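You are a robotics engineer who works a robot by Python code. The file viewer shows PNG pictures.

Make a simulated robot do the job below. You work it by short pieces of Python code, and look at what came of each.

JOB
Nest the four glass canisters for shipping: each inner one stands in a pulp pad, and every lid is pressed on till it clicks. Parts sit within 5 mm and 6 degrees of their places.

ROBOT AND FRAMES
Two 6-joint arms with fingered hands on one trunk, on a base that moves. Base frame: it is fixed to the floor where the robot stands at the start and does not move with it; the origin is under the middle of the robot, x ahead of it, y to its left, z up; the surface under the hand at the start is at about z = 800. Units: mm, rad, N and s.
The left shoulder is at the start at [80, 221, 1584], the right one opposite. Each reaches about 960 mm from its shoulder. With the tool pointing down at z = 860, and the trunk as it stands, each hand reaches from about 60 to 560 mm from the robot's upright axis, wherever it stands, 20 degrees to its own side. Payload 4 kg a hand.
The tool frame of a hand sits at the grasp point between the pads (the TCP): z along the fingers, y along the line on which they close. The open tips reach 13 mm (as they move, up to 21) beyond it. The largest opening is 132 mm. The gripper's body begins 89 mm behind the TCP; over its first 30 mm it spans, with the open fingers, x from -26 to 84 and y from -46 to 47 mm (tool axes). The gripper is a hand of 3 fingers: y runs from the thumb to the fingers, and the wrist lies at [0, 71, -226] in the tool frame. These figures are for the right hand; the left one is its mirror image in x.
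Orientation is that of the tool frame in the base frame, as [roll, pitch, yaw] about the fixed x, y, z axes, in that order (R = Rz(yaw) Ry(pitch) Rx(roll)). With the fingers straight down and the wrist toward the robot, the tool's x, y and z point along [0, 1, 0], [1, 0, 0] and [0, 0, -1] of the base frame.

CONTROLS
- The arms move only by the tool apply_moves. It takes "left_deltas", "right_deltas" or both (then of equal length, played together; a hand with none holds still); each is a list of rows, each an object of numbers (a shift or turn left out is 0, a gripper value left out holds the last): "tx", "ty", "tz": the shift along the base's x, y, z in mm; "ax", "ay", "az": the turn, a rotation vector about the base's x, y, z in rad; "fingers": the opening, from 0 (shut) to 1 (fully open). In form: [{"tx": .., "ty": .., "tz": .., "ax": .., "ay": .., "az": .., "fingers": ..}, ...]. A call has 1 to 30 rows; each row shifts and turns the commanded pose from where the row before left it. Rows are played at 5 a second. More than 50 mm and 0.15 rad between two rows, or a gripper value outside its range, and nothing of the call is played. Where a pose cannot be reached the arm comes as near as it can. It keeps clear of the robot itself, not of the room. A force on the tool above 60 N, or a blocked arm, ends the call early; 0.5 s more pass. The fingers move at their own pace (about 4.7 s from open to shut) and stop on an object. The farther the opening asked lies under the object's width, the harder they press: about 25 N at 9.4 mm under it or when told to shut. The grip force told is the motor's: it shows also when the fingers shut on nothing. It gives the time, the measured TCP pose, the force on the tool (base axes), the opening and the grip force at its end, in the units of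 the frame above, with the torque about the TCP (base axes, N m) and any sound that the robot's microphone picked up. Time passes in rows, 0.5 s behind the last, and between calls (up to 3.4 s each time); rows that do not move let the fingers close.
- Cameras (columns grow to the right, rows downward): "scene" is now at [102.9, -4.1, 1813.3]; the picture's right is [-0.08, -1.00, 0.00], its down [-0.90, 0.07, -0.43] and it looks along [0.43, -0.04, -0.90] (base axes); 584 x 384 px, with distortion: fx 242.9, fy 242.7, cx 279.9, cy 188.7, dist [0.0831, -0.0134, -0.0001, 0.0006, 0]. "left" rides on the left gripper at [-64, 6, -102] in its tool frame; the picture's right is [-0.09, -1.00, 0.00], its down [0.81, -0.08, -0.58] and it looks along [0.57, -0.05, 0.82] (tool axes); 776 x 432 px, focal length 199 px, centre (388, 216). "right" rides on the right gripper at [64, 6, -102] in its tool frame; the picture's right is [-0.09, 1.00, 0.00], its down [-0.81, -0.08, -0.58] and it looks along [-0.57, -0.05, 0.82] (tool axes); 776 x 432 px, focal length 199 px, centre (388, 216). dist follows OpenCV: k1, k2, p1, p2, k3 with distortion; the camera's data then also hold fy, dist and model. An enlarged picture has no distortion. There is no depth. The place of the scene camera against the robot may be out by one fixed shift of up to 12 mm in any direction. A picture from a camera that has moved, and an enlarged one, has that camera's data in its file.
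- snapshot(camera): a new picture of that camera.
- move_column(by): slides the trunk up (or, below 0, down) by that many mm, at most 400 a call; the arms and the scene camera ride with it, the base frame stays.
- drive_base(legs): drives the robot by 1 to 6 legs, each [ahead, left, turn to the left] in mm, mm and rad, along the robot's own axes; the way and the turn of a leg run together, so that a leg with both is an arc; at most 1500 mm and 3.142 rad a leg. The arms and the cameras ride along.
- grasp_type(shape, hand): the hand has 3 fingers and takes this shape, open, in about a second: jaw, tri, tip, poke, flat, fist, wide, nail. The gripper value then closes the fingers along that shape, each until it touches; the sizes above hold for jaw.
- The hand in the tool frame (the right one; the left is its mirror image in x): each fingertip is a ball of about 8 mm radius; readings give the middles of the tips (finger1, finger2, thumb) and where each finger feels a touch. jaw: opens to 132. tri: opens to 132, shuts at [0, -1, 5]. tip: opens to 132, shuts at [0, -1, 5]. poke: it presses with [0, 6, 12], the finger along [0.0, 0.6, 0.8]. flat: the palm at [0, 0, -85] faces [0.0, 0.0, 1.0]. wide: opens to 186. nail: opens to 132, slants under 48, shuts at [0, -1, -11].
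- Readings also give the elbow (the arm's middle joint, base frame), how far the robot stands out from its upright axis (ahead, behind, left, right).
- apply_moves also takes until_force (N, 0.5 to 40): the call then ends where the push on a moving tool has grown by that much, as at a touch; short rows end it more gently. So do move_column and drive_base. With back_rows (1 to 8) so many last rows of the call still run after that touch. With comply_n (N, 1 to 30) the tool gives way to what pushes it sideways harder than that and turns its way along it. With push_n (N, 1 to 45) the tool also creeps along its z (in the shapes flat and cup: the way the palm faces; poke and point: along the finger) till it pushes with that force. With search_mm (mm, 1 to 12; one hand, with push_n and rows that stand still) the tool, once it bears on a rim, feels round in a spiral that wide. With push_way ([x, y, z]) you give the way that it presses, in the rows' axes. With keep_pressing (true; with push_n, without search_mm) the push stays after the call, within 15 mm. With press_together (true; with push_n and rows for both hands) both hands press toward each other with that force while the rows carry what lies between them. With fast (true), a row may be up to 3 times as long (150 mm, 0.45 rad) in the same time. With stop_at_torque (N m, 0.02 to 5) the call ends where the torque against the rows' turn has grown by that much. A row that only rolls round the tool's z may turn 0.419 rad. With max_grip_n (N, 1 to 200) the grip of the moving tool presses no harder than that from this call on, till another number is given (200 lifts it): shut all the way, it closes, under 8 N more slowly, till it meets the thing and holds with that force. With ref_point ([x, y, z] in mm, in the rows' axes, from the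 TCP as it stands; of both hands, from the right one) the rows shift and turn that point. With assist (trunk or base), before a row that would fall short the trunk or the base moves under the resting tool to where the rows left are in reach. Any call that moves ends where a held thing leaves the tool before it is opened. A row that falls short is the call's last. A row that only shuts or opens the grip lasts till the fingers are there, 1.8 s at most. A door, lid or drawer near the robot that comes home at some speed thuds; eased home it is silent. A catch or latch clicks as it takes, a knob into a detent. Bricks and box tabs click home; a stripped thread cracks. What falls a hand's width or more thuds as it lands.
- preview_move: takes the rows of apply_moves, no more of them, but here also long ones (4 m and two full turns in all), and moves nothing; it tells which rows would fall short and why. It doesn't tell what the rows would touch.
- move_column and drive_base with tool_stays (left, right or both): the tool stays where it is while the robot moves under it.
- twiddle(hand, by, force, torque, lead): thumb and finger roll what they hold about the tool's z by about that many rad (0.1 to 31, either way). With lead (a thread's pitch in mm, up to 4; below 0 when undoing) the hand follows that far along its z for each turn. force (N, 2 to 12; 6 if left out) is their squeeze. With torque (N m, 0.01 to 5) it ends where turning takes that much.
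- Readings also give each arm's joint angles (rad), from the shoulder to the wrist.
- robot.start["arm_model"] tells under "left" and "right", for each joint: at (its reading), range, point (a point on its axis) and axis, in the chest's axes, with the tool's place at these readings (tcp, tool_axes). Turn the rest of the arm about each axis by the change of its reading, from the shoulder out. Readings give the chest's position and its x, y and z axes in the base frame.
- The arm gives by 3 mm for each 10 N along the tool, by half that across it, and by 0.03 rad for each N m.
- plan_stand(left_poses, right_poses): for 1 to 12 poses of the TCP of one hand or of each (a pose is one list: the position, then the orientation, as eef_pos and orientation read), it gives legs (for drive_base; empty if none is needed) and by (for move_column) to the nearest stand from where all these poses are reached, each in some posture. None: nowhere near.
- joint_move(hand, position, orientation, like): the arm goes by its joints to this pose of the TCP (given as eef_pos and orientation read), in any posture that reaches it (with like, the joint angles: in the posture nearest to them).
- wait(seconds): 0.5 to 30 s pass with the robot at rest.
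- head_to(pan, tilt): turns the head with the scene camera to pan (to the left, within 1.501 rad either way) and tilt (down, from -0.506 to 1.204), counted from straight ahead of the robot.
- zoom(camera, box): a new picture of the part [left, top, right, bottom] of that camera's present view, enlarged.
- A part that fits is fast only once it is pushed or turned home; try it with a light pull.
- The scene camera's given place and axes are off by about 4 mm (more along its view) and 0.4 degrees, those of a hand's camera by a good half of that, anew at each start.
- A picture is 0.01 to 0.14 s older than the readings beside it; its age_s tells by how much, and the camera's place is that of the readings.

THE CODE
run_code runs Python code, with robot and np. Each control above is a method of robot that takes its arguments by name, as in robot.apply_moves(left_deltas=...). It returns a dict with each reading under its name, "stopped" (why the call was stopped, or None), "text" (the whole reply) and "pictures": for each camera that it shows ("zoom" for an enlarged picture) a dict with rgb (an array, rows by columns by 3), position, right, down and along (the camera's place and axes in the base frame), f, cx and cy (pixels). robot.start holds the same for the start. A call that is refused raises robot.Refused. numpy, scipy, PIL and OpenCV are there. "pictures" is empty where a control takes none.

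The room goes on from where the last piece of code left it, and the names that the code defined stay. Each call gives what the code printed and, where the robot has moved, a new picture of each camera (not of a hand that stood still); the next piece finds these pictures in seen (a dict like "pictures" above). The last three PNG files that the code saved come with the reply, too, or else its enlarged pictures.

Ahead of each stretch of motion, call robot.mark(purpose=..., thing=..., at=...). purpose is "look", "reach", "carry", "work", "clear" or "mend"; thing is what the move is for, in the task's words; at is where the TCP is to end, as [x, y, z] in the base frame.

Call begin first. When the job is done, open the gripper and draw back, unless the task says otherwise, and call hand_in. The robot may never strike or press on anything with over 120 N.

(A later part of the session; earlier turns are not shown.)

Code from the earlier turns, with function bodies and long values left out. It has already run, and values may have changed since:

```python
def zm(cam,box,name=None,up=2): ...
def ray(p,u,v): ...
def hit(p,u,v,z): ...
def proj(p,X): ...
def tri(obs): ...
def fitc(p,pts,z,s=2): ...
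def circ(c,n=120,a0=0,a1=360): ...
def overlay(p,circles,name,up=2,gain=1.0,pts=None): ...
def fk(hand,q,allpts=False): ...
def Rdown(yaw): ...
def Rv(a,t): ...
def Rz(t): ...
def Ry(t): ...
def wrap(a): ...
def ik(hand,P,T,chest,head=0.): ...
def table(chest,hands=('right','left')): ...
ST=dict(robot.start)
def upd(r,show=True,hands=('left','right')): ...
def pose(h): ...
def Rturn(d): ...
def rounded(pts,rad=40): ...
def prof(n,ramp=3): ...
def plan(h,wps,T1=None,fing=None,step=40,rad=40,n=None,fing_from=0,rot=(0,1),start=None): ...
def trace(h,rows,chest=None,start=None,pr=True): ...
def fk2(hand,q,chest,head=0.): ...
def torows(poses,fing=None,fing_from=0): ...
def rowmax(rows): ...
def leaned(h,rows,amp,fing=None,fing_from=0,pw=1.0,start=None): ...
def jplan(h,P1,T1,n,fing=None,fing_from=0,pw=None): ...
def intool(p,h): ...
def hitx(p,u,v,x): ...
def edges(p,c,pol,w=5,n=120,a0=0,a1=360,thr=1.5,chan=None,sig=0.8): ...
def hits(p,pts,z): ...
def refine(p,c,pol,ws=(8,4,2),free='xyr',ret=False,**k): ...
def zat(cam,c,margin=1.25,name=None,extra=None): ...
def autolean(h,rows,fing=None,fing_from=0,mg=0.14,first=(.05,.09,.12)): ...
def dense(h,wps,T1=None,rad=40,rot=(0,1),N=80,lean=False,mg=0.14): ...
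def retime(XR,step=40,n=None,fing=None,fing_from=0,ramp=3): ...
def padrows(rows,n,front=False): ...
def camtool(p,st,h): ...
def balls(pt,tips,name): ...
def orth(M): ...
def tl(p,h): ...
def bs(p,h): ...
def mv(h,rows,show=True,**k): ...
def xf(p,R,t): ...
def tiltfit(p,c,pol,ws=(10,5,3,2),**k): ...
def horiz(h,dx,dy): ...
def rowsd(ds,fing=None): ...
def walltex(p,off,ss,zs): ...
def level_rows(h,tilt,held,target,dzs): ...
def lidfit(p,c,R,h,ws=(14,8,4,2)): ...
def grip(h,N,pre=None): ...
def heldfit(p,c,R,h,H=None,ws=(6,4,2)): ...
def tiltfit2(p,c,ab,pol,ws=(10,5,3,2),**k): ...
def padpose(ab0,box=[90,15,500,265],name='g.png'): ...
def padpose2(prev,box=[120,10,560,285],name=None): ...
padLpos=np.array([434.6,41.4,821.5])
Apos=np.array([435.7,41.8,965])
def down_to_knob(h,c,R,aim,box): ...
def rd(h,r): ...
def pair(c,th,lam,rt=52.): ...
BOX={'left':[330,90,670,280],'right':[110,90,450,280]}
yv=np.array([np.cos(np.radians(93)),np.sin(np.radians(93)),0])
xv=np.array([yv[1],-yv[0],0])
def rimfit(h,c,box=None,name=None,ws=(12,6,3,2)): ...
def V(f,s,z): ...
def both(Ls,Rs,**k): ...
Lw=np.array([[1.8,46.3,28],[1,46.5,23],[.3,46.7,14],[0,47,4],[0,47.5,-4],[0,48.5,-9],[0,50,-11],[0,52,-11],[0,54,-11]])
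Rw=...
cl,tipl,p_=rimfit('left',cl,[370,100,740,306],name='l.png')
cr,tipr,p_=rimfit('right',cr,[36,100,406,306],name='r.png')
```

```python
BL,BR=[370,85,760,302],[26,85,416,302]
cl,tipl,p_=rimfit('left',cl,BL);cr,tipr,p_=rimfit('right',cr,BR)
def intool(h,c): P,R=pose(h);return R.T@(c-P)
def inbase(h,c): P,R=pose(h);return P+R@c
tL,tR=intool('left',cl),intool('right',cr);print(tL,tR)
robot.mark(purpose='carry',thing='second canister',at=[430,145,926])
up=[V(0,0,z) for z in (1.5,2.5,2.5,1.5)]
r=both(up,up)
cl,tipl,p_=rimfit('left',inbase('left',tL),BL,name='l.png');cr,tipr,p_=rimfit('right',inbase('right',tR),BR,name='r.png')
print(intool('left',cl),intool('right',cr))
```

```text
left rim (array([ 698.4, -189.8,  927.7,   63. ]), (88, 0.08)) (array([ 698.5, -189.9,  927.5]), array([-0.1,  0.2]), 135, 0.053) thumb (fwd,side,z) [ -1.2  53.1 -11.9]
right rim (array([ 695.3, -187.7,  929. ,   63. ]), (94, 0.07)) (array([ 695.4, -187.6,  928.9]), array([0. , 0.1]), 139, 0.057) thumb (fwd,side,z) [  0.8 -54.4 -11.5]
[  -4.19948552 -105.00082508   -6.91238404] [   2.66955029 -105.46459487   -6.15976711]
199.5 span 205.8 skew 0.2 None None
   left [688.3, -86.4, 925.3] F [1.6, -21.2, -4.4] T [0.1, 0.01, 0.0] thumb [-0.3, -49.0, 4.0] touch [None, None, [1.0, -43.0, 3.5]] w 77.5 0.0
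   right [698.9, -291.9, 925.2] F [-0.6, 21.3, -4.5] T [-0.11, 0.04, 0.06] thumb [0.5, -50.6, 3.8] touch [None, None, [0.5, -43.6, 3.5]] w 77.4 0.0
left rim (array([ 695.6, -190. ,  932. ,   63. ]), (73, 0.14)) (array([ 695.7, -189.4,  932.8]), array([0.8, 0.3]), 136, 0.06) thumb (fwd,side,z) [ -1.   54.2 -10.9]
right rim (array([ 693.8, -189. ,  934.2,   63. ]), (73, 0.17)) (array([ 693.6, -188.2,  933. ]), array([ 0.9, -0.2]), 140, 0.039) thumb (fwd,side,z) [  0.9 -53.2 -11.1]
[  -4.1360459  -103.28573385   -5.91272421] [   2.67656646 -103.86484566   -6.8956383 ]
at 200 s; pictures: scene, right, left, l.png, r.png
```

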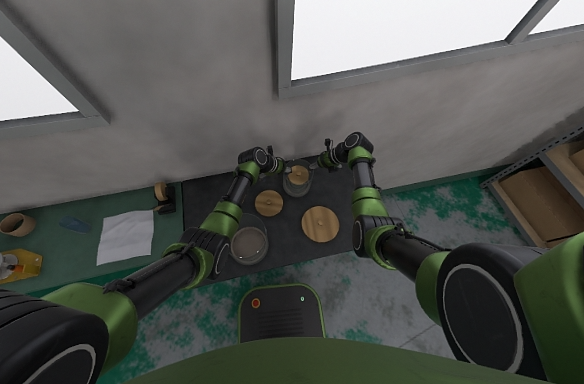

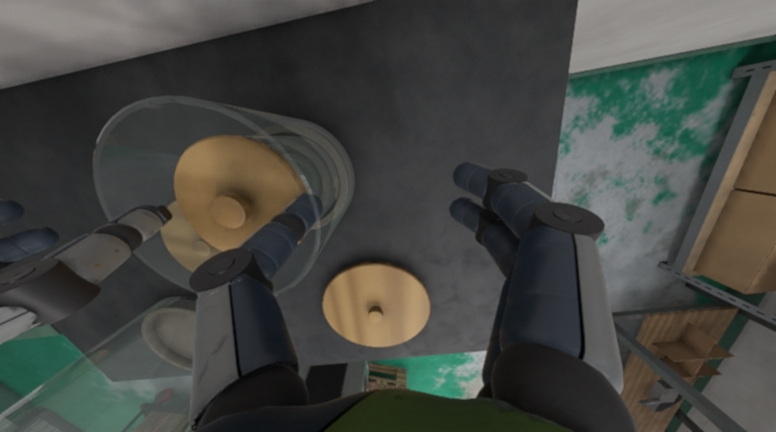

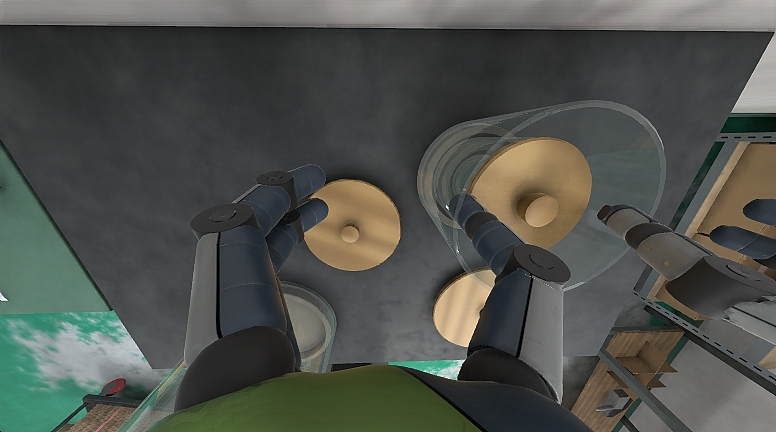

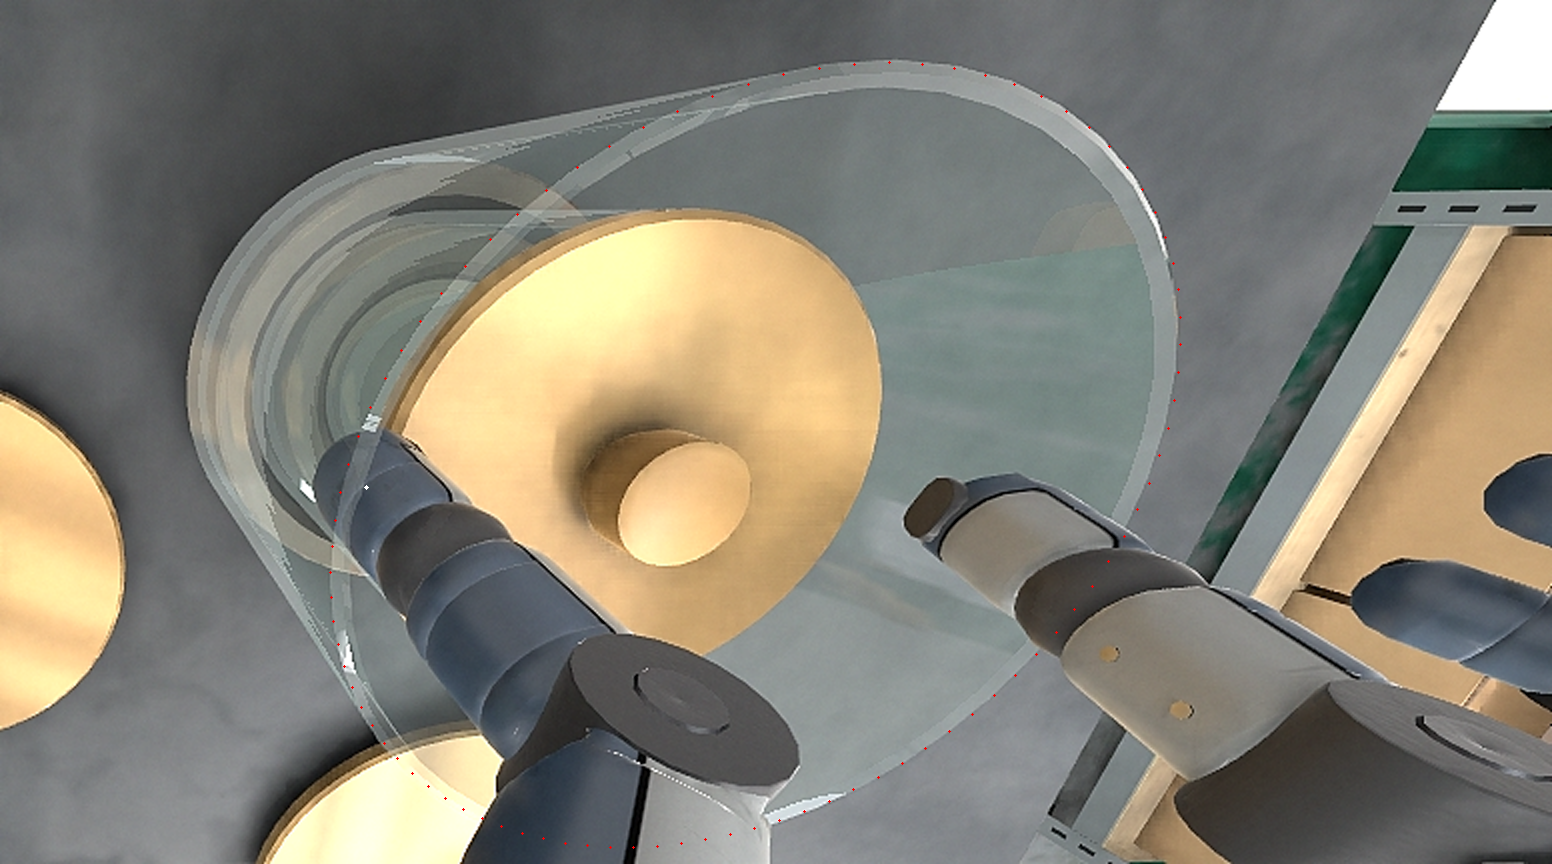

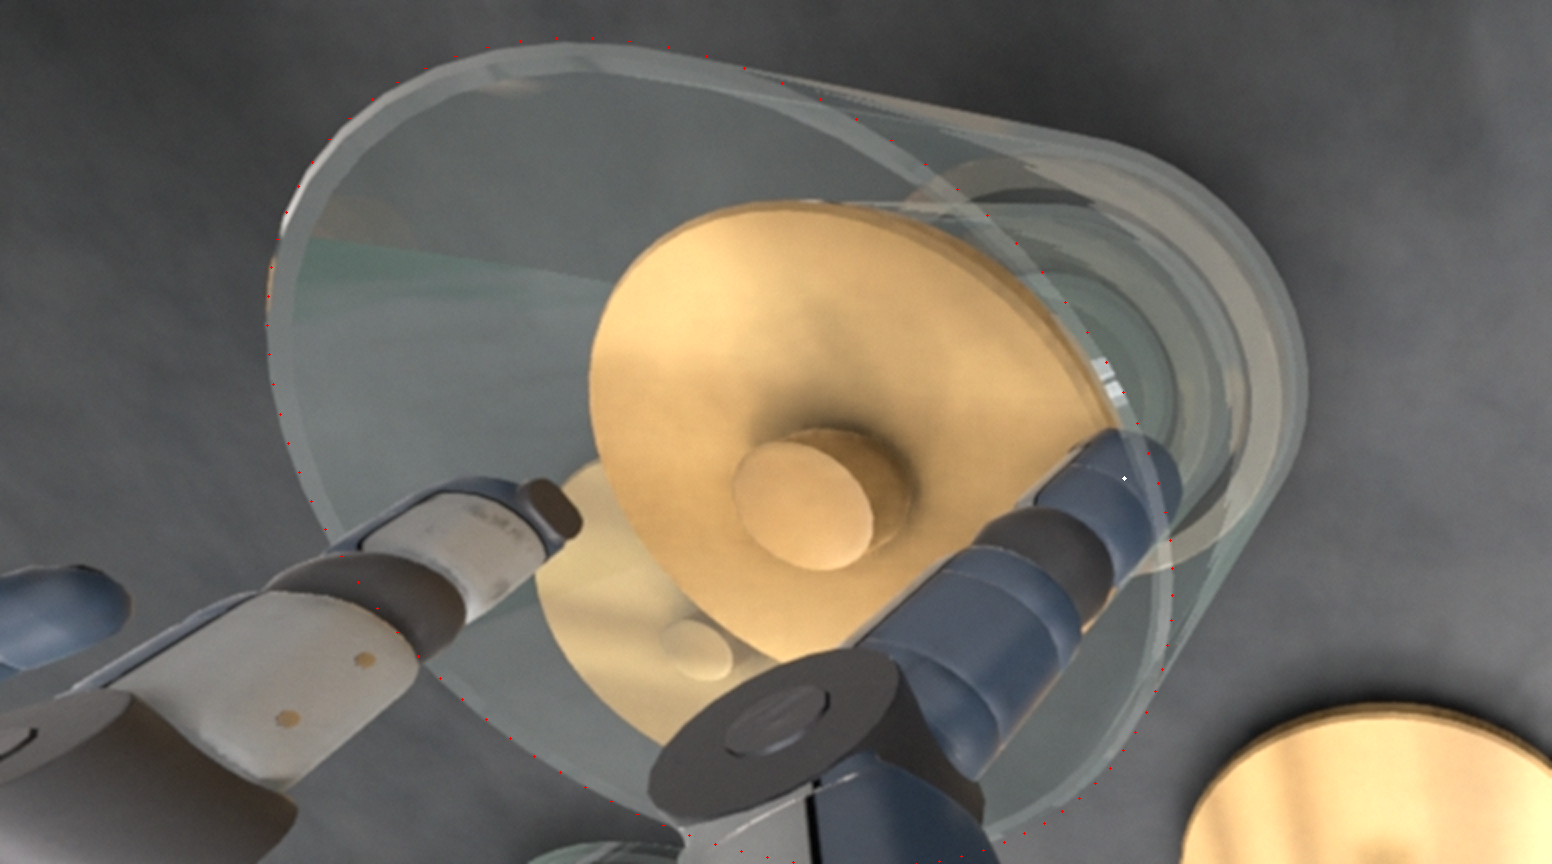

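```python
tL,tR=intool('left',cl),intool('right',cr)
r=upd(robot.wait(seconds=2),show=False);print({k:v for k,v in r.items() if 'force' in k or 'touch' in k or 'tips' in k})
cl,tipl,p_=rimfit('left',inbase('left',tL),BL);cr,tipr,p_=rimfit('right',inbase('right',tR),BR)
print(intool('left',cl)-tL,intool('right',cr)-tR)
print(Apos,padLpos)
ps=zat('scene',[421.7,38.5,968,80],extra=[421.7,38.5,803,80],name='s.png')
print(refine(ps,[421.7,38.5,968,80],0,ws=(10,5,3),free='xy',thr=.6))
c=(cl+cr)/2;Pl=pose('left')[0]
top=1110.
wp=[Pl+[0,0,60],Pl+np.array([c[0]-55,c[1]+49,top])-c,Pl+np.array([*Apos[:2],top])-c]
rows=retime(dense('left',wp,None,rad=55),step=24,ramp=5)
for a in trace('left',rows):
    q=a[0]-Pl+c;print(np.round(q),'gap to A',round(np.linalg.norm(q[:2]-Apos[:2])-143),'bottom',round(q[2]-127))
trace('right',rows);print(robot.preview_move(left_deltas=rows,right_deltas=rows)['text'])
```

```text
{'left_contact_force': [1.4, -25.4, -5.0], 'left_mean force': [1.38, -24.54, -4.58], 'left_grasp_force': 0.0, 'left_fingertips': [[-12.3, 44.7, 4.3], [11.7, 45.6, 4.4], [-0.1, -48.1, 4.1]], 'left_touch': [None, None, [0.7, -41.1, 4.6]], 'right_contact_force': [-1.8, 25.6, -5.0], 'right_mean force': [-1.47, 24.39, -4.52], 'right_grasp_force': 0.0, 'right_fingertips': [[12.6, 46.4, 4.4], [-12.1, 46.1, 5.1], [-0.9, -48.4, 4.5]], 'right_touch': [None, None, [-0.7, -42.8, 4.5]]}
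left rim (array([ 695.3, -189.1,  931.1,   63. ]), (67, 0.16)) (array([ 695.3, -188.2,  932.3]), array([1. , 0.3]), 131, 0.049) thumb (fwd,side,z) [ -1.2  54.  -11. ]
right rim (array([ 693.5, -189.9,  936.9,   63. ]), (70, 0.2)) (array([ 693.7, -188.5,  935. ]), array([1.1, 0.2]), 141, 0.048) thumb (fwd,side,z) [ -0.4 -53.9 -12.2]
[0.04725488 1.08452838 0.18425254] [0.12698295 1.49007884 0.12531854]
[435.7  41.8 965. ] [434.6  41.4 821.5]
(array([421.8,  39.5, 968. ,  80. ]), (92, 0.51))
24 rows, margins [0.98 1.01 0.97 0.92 0.86 0.8  0.73 0.67 0.61 0.55 0.5  0.47 0.44 0.42
 0.4  0.38 0.35 0.32 0.28 0.25 0.22 0.21 0.2  0.19]
[ 694. -188.  937.] gap to A 203 bottom 810
[ 694. -188.  944.] gap to A 203 bottom 817
[ 694. -188.  957.] gap to A 203 bottom 830
[ 693. -187.  974.] gap to A 201 bottom 847
[ 689. -183.  995.] gap to A 196 bottom 868
[ 682. -178. 1017.] gap to A 187 bottom 890
[ 674. -170. 1038.] gap to A 175 bottom 911
[ 664. -161. 1058.] gap to A 162 bottom 931
[ 654. -152. 1078.] gap to A 149 bottom 951
[ 640. -140. 1094.] gap to A 131 bottom 967
[ 625. -126. 1104.] gap to A 110 bottom 977
[ 607. -111. 1109.] gap to A 86 bottom 982
[ 589.  -95. 1110.] gap to A 62 bottom 983
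[ 571.  -79. 1110.] gap to A 39 bottom 983
[ 554.  -63. 1110.] gap to A 15 bottom 983
[ 536.  -47. 1110.] gap to A -9 bottom 983
[ 518.  -31. 1110.] gap to A -33 bottom 983
[ 500.  -15. 1110.] gap to A -57 bottom 983
[4.82e+02 1.00e+00 1.11e+03] gap to A -81 bottom 983
[ 466.   15. 1110.] gap to A -103 bottom 983
[ 453.   27. 1110.] gap to A -120 bottom 983
[ 444.   35. 1110.] gap to A -132 bottom 983
[ 438.   40. 1110.] gap to A -140 bottom 983
[ 436.   42. 1110.] gap to A -143 bottom 983
24 rows, margins [0.6  0.58 0.55 0.51 0.46 0.41 0.37 0.33 0.29 0.26 0.25 0.26 0.27 0.29
 0.32 0.35 0.38 0.4  0.37 0.35 0.33 0.32 0.32 0.31]
every row is in reach
left fingertips at the last pose, as now bent (base frame): [[440.0, 196.0, 1101.0], [417.0, 196.0, 1095.0], [433.0, 103.0, 1099.0]]
right fingertips at the last pose, as now bent (base frame): [[457.0, -114.0, 1105.0], [433.0, -115.0, 1099.0], [440.0, -21.0, 1103.0]]
at 202 s; pictures: scene, s.png
```

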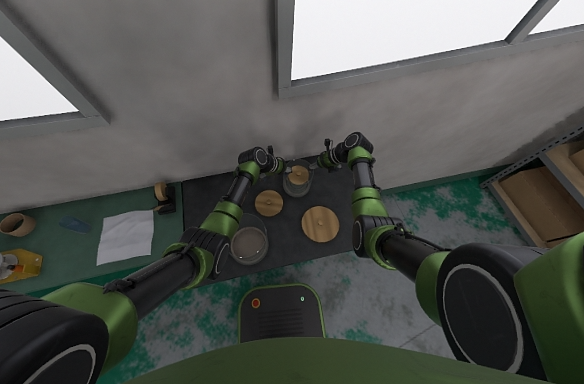

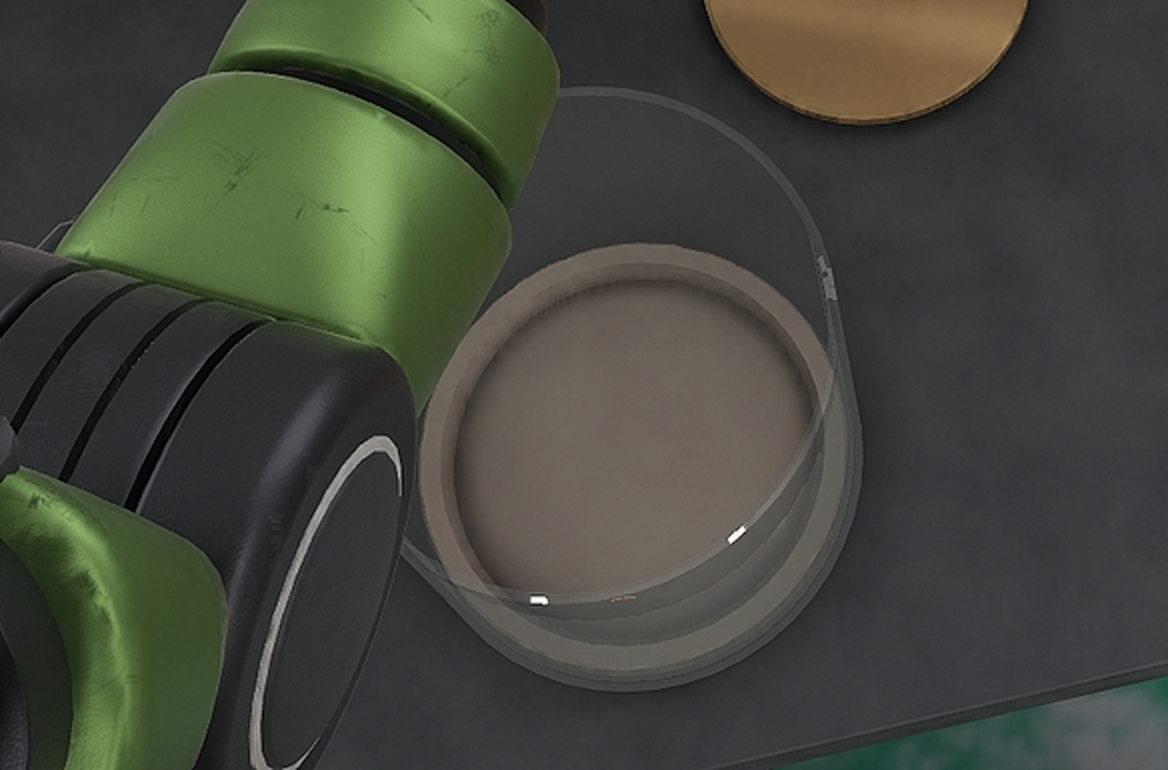

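```python
tL,tR=intool('left',cl),intool('right',cr)
D=[np.array([r_['tx'],r_['ty'],r_['tz']]) for r_ in rows]
r=both(D,D)
cl,tipl,pL=rimfit('left',inbase('left',tL),BL,name='l.png');cr,tipr,pR=rimfit('right',inbase('right',tR),BR,name='r.png')
print(intool('left',cl)-tL,intool('right',cr)-tR)
ps=zat('scene',[421.7,38.5,1110,63],extra=[421.7,38.5,803,80],name='s.png')
```

```text
206.8 span 207.2 skew -2.1 None None
   left [429.2, 146.7, 1102.3] F [1.9, -27.2, -4.3] T [0.07, 0.0, 0.02] thumb [-0.5, -48.3, 4.3] touch [None, None, [1.0, -44.2, 3.9]] w 77.6 0.0
   right [442.1, -60.1, 1106.6] F [-2.7, 28.3, -6.0] T [-0.14, -0.02, 0.04] thumb [-0.6, -49.5, 3.9] touch [None, None, [1.3, -44.1, 4.4]] w 78.0 0.1
left rim (array([ 436.2,   45.1, 1112.7,   63. ]), (74, 0.12)) (array([ 436.8,   43.7, 1111.4]), array([-0.5,  0.6]), 120, 0.053) thumb (fwd,side,z) [ -1.1  54.9 -12.5]
right rim (array([ 436.6,   43.7, 1112.8,   63. ]), (63, 0.15)) (array([ 436.7,   43.7, 1112.8]), array([-0.4,  0.7]), 111, 0.06) thumb (fwd,side,z) [  0.  -54.4 -10. ]
[-0.82946695 -1.14893076 -0.91457575] [-0.69229199 -1.58410781  1.28078616]
at 207 s; pictures: scene, right, left, l.png, r.png, s.png
```

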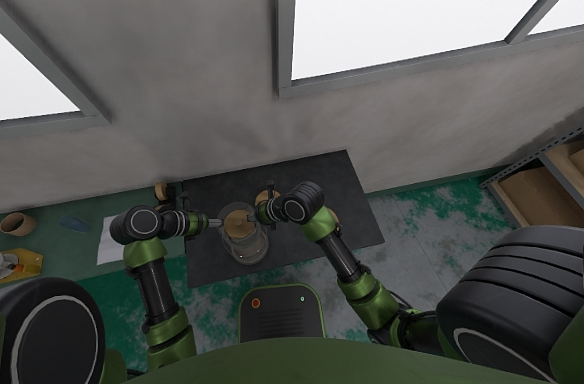

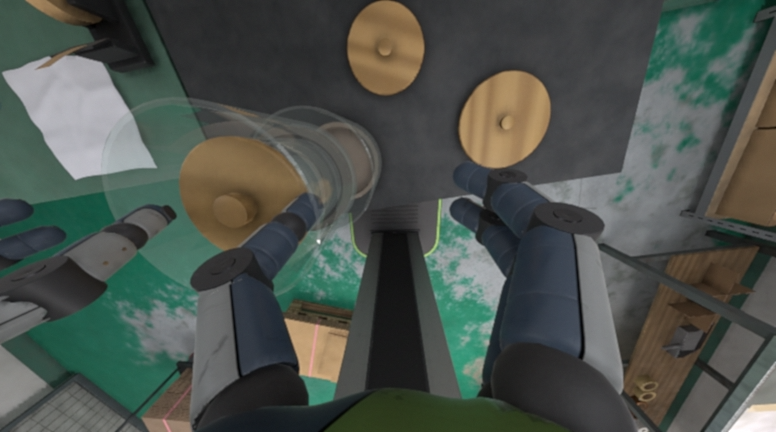

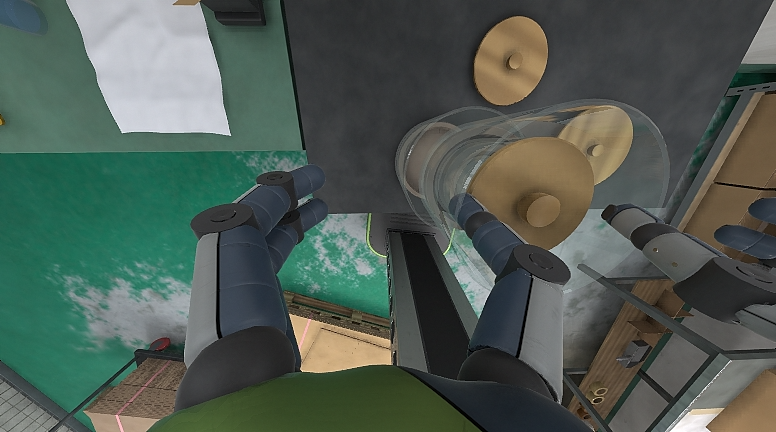

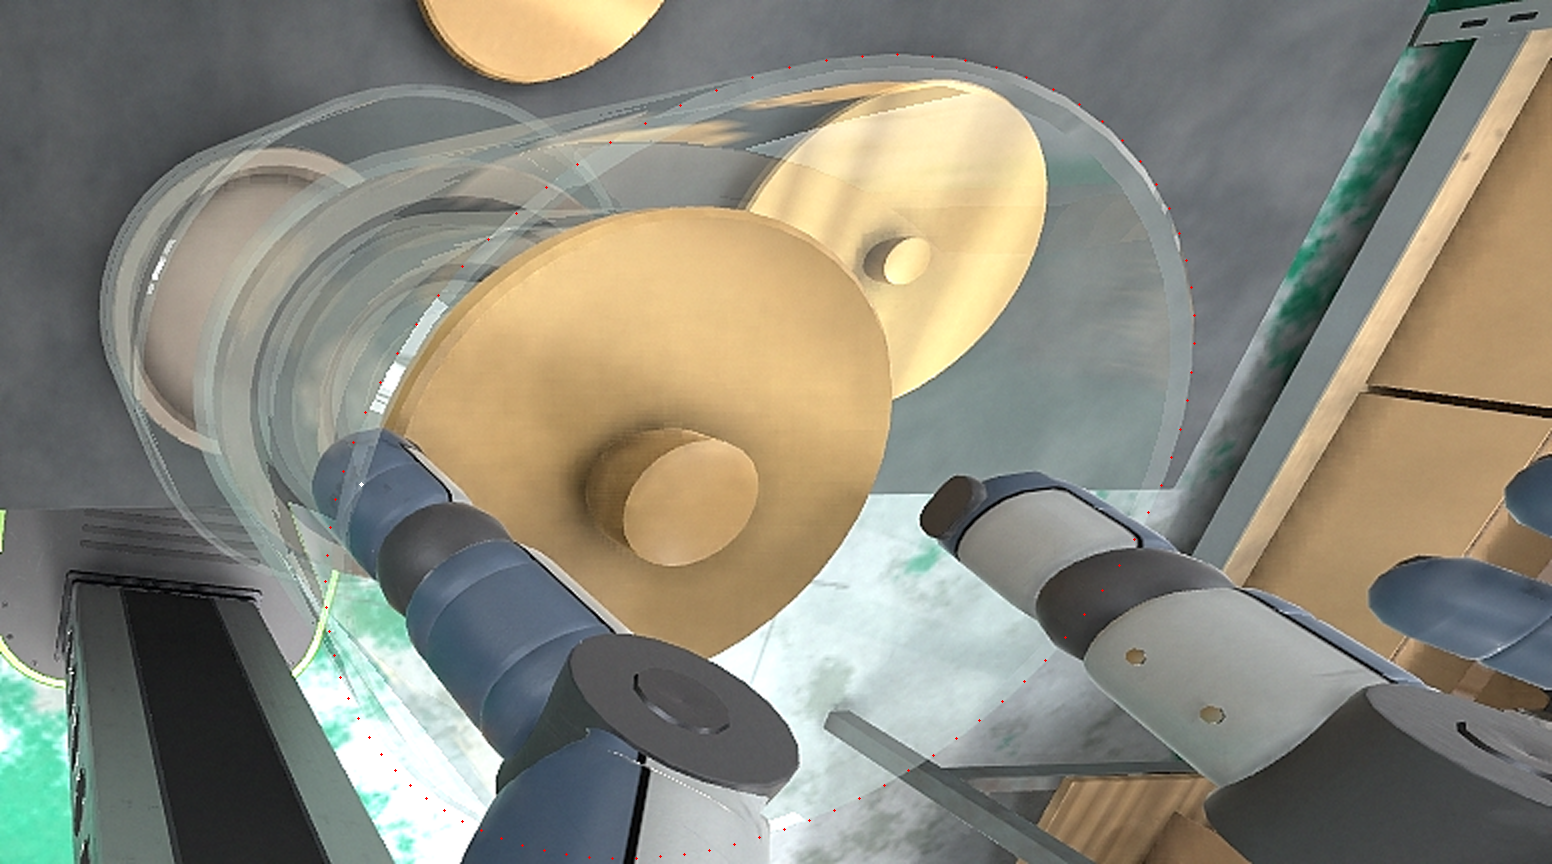

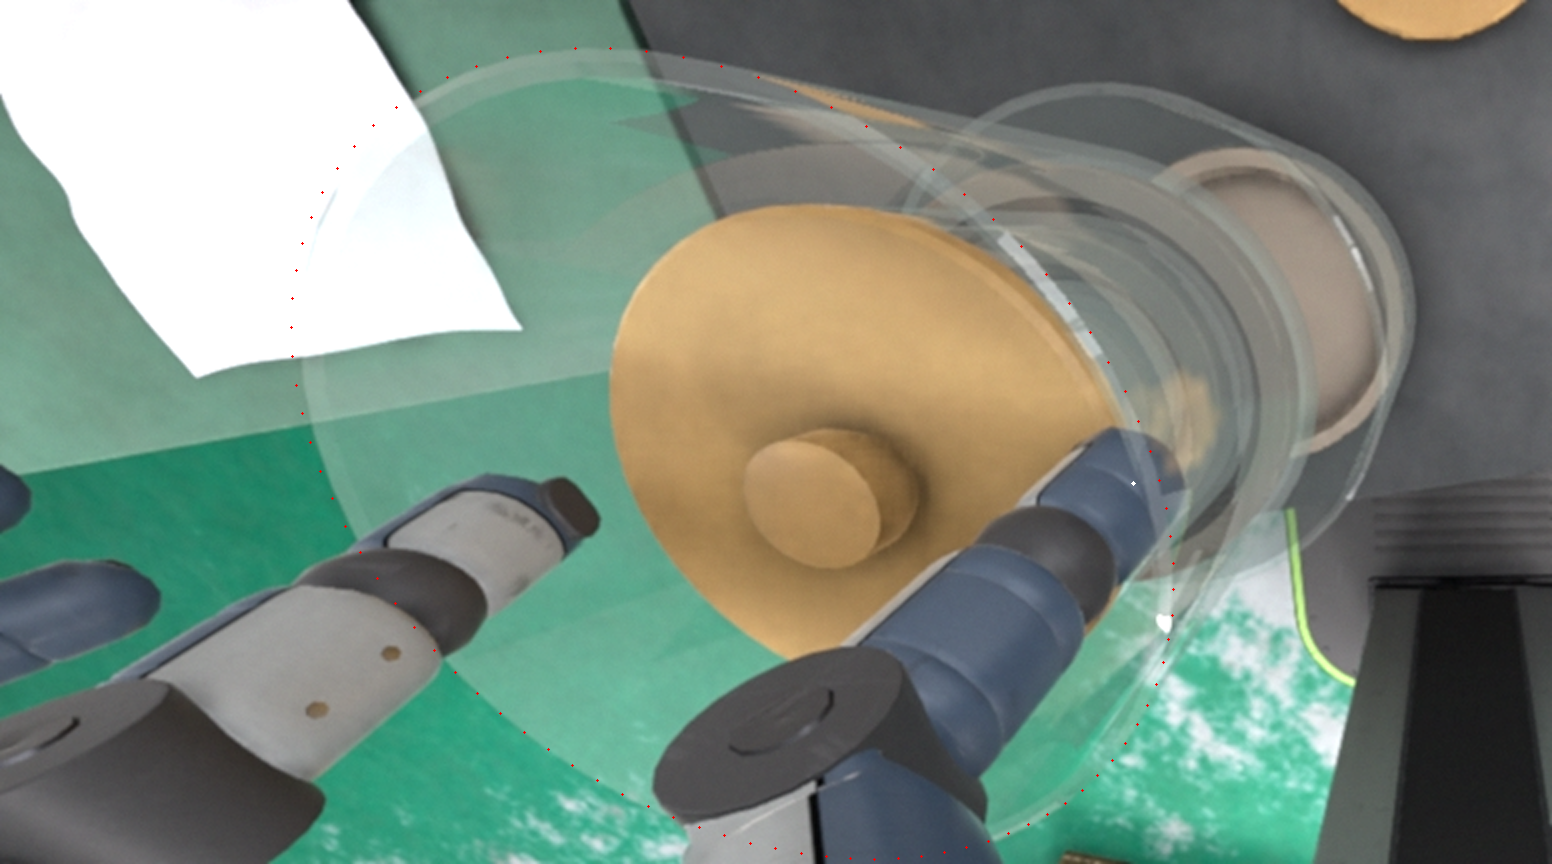

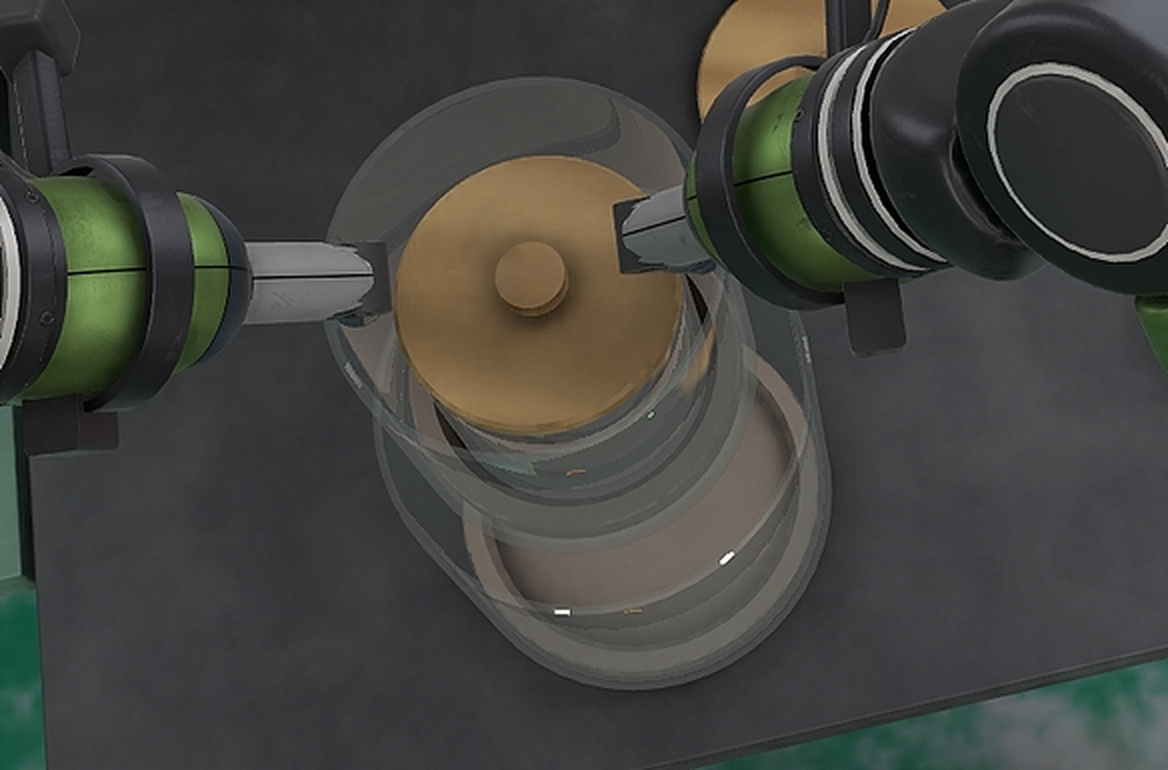

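```python
tL,tR=intool('left',cl),intool('right',cr)
for h,box,c_,nm in (('left',[370,95,650,251],cl,'l.png'),('right',[130,95,410,251],cr,'r.png')):
    p=bs(zm(h,box),h);a0,a1=(-25,150) if h=='left' else (-150,25)
    ra=refine(p,[*Apos[:2],966,80],-1,ws=(8,4,2),free='xy',thr=.6,a0=a0,a1=a1)
    b0,b1=(15,150) if h=='left' else (-150,-15)
    fa=refine(p,[*ra[0][:2],802,80],-1,ws=(6,3,2),free='xy',thr=.6,a0=b0+15,a1=b1-15)
    pd=refine(p,[*padLpos[:2],820,67],1,ws=(5,3,2),free='xy',thr=.6,a0=a0,a1=a1)
    ft=refine(p,[c_[0]-1.4,c_[1]-1,c_[2]-125,63],-1,ws=(5,3,2),free='xy',thr=.6,a0=b0,a1=b1,chan=[-1,1,.3])
    print(h,'rim A',ra,'foot A',fa,'pad',pd,'foot B',ft)
    overlay(p,[ra[0],pd[0],fa[0],ft[0]],nm,gain=1.5)
```

```text
left rim A (array([435.9,  41. , 966. ,  80. ]), (113, 0.12)) foot A (array([435.6,  40.7, 802. ,  80. ]), (116, 0.0)) pad (array([435.2,  40.6, 820. ,  67. ]), (104, 0.16)) foot B (array([435.5,  42.5, 986.4,  63. ]), (112, 0.1))
right rim A (array([436. ,  41.8, 966. ,  80. ]), (90, 0.1)) foot A (array([435.1,  41.2, 802. ,  80. ]), (109, 0.01)) pad (array([434.6,  41.1, 820. ,  67. ]), (117, 0.17)) foot B (array([435.2,  43.3, 987.8,  63. ]), (103, 0.18))
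at 207 s; pictures: l.png, r.png
```

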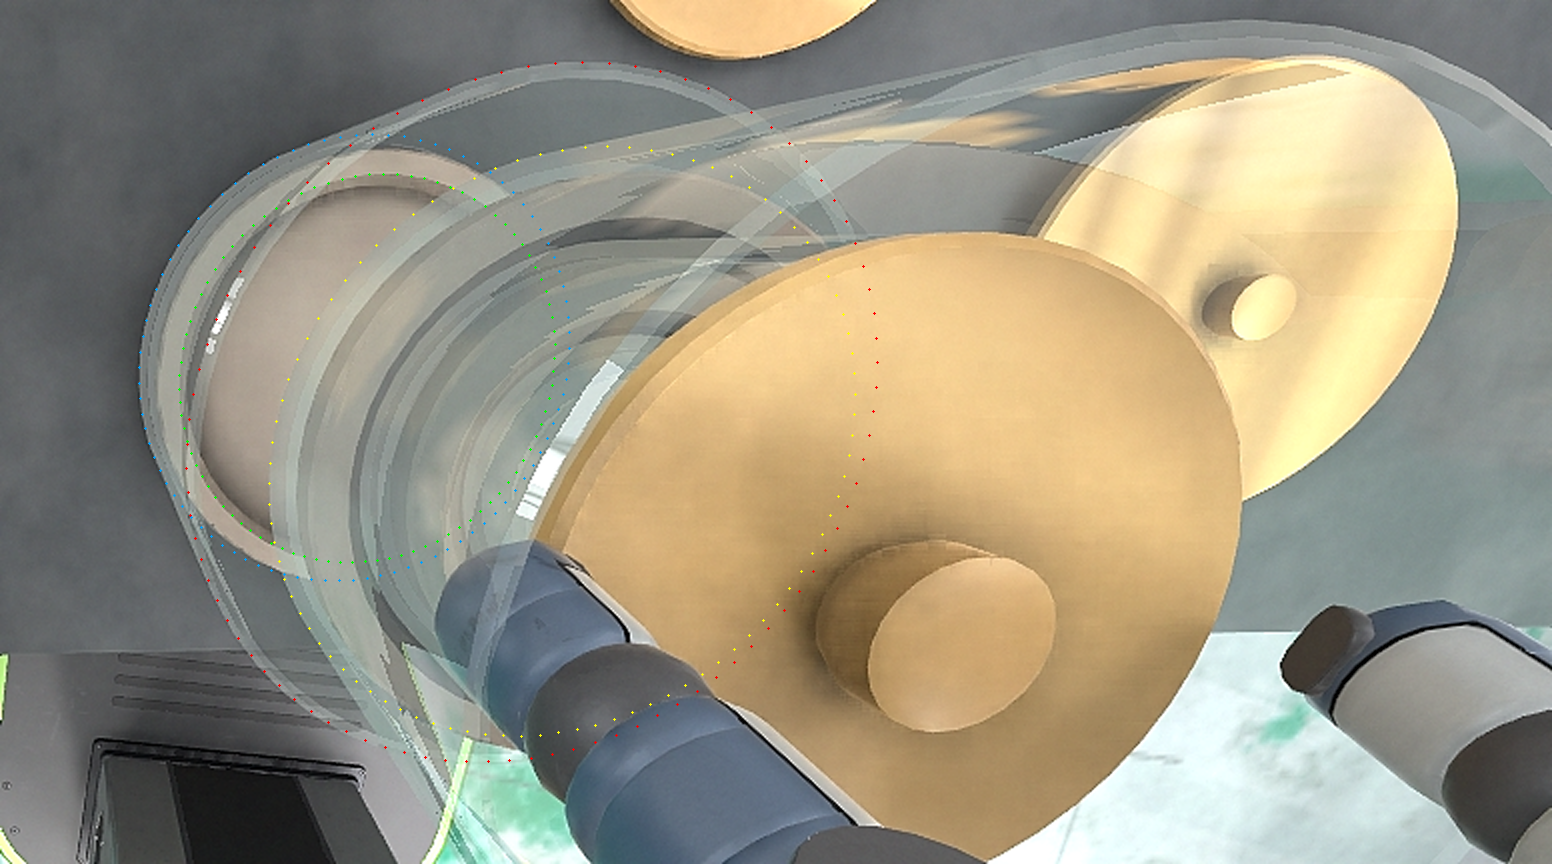

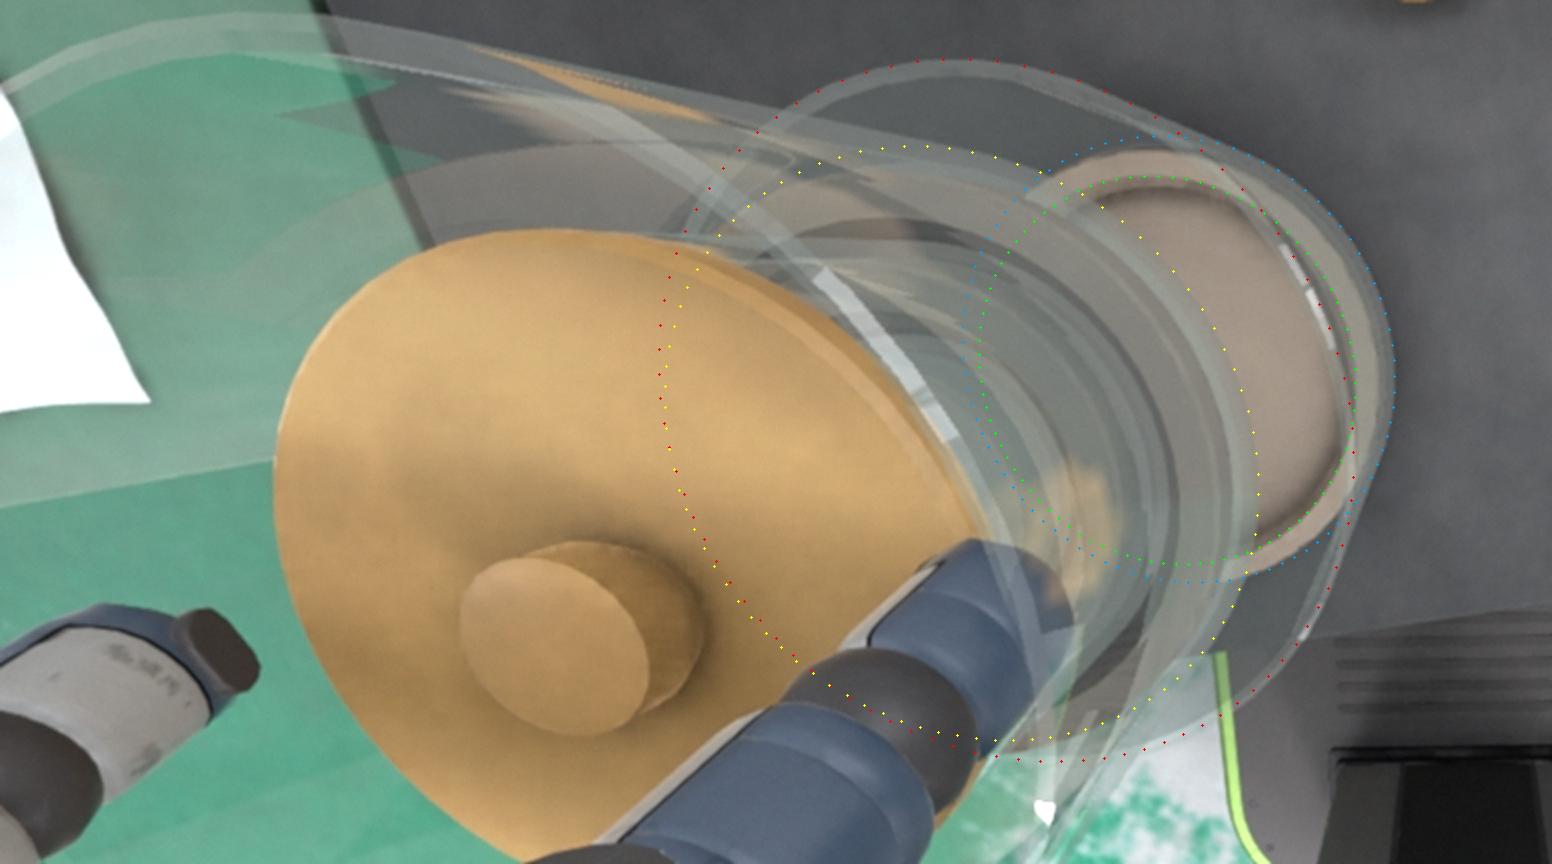

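```python
w=np.diff(np.r_[0,prof(12,4)])
D=[np.array([0,-1.7,-159.])*x for x in w]
r=both(D,D)
def look2():
    global cl,cr,tL,tR
    cl,tipl,pL=rimfit('left',inbase('left',tL),BL,ws=(6,3,2));cr,tipr,pR=rimfit('right',inbase('right',tR),BR,ws=(6,3,2))
    tL,tR=intool('left',cl),intool('right',cr);out=[]
    for h,box,c_,nm in (('left',[380,105,610,233],cl,'l.png'),('right',[166,105,396,233],cr,'r.png')):
        p=bs(zm(h,box),h);b0,b1=(15,150) if h=='left' else (-150,-15)
        fa=refine(p,[435.4,41,802,80],-1,ws=(10,5,2),free='xy',thr=.6,a0=b0+15,a1=b1-15)
        pd=refine(p,[*(fa[0][:2]-[.4,.1]),820,67],1,ws=(4,2),free='xy',thr=.6,a0=b0,a1=b1)
        ft=refine(p,[c_[0]-1,c_[1]-.5,c_[2]-125,63],-1,ws=(5,3,2),free='xy',thr=.6,a0=b0,a1=b1)
        print(h,'foot A',fa,'pad',pd,'foot B',ft)
        overlay(p,[pd[0],fa[0],ft[0]],nm,gain=1.7);out.append((fa[0],pd[0],ft[0]))
    return out
o2=look2()
```

```text
209.7 span 206.9 skew -1.6 None None
   left [428.4, 144.1, 941.8] F [0.6, -28.9, -2.2] T [0.07, 0.02, 0.01] thumb [0.2, -47.5, 3.7] touch [None, None, [1.1, -42.9, 3.7]] w 77.0 0.0
   right [440.8, -62.4, 947.8] F [-2.5, 28.1, -6.0] T [-0.18, 0.02, 0.03] thumb [-0.6, -49.5, 3.9] touch [None, None, [1.4, -43.1, 3.9]] w 77.2 0.2
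left rim (array([436.4,  42.3, 951.2,  63. ]), (64, 0.09)) (array([436.4,  41.8, 950.6]), array([-0.4, -0.2]), 100, 0.074) thumb (fwd,side,z) [ -2.2  55.  -11.8]
right rim (array([435.1,  41.2, 953. ,  63. ]), (77, 0.13)) (array([435.1,  40.6, 953.8]), array([-0.6,  0.1]), 133, 0.063) thumb (fwd,side,z) [  0.4 -53.6  -9.6]
left foot A (array([436.4,  41.2, 802. ,  80. ]), (112, 0.08)) pad (array([435.9,  41.1, 820. ,  67. ]), (120, 0.08)) foot B (array([435.8,  39.9, 825.6,  63. ]), (110, 0.07))
right foot A (array([435.3,  40.8, 802. ,  80. ]), (106, 0.09)) pad (array([434.6,  40.5, 820. ,  67. ]), (111, 0.11)) foot B (array([434.8,  39.7, 828.8,  63. ]), (105, 0.08))
at 210 s; pictures: scene, right, left, l.png, r.png
```

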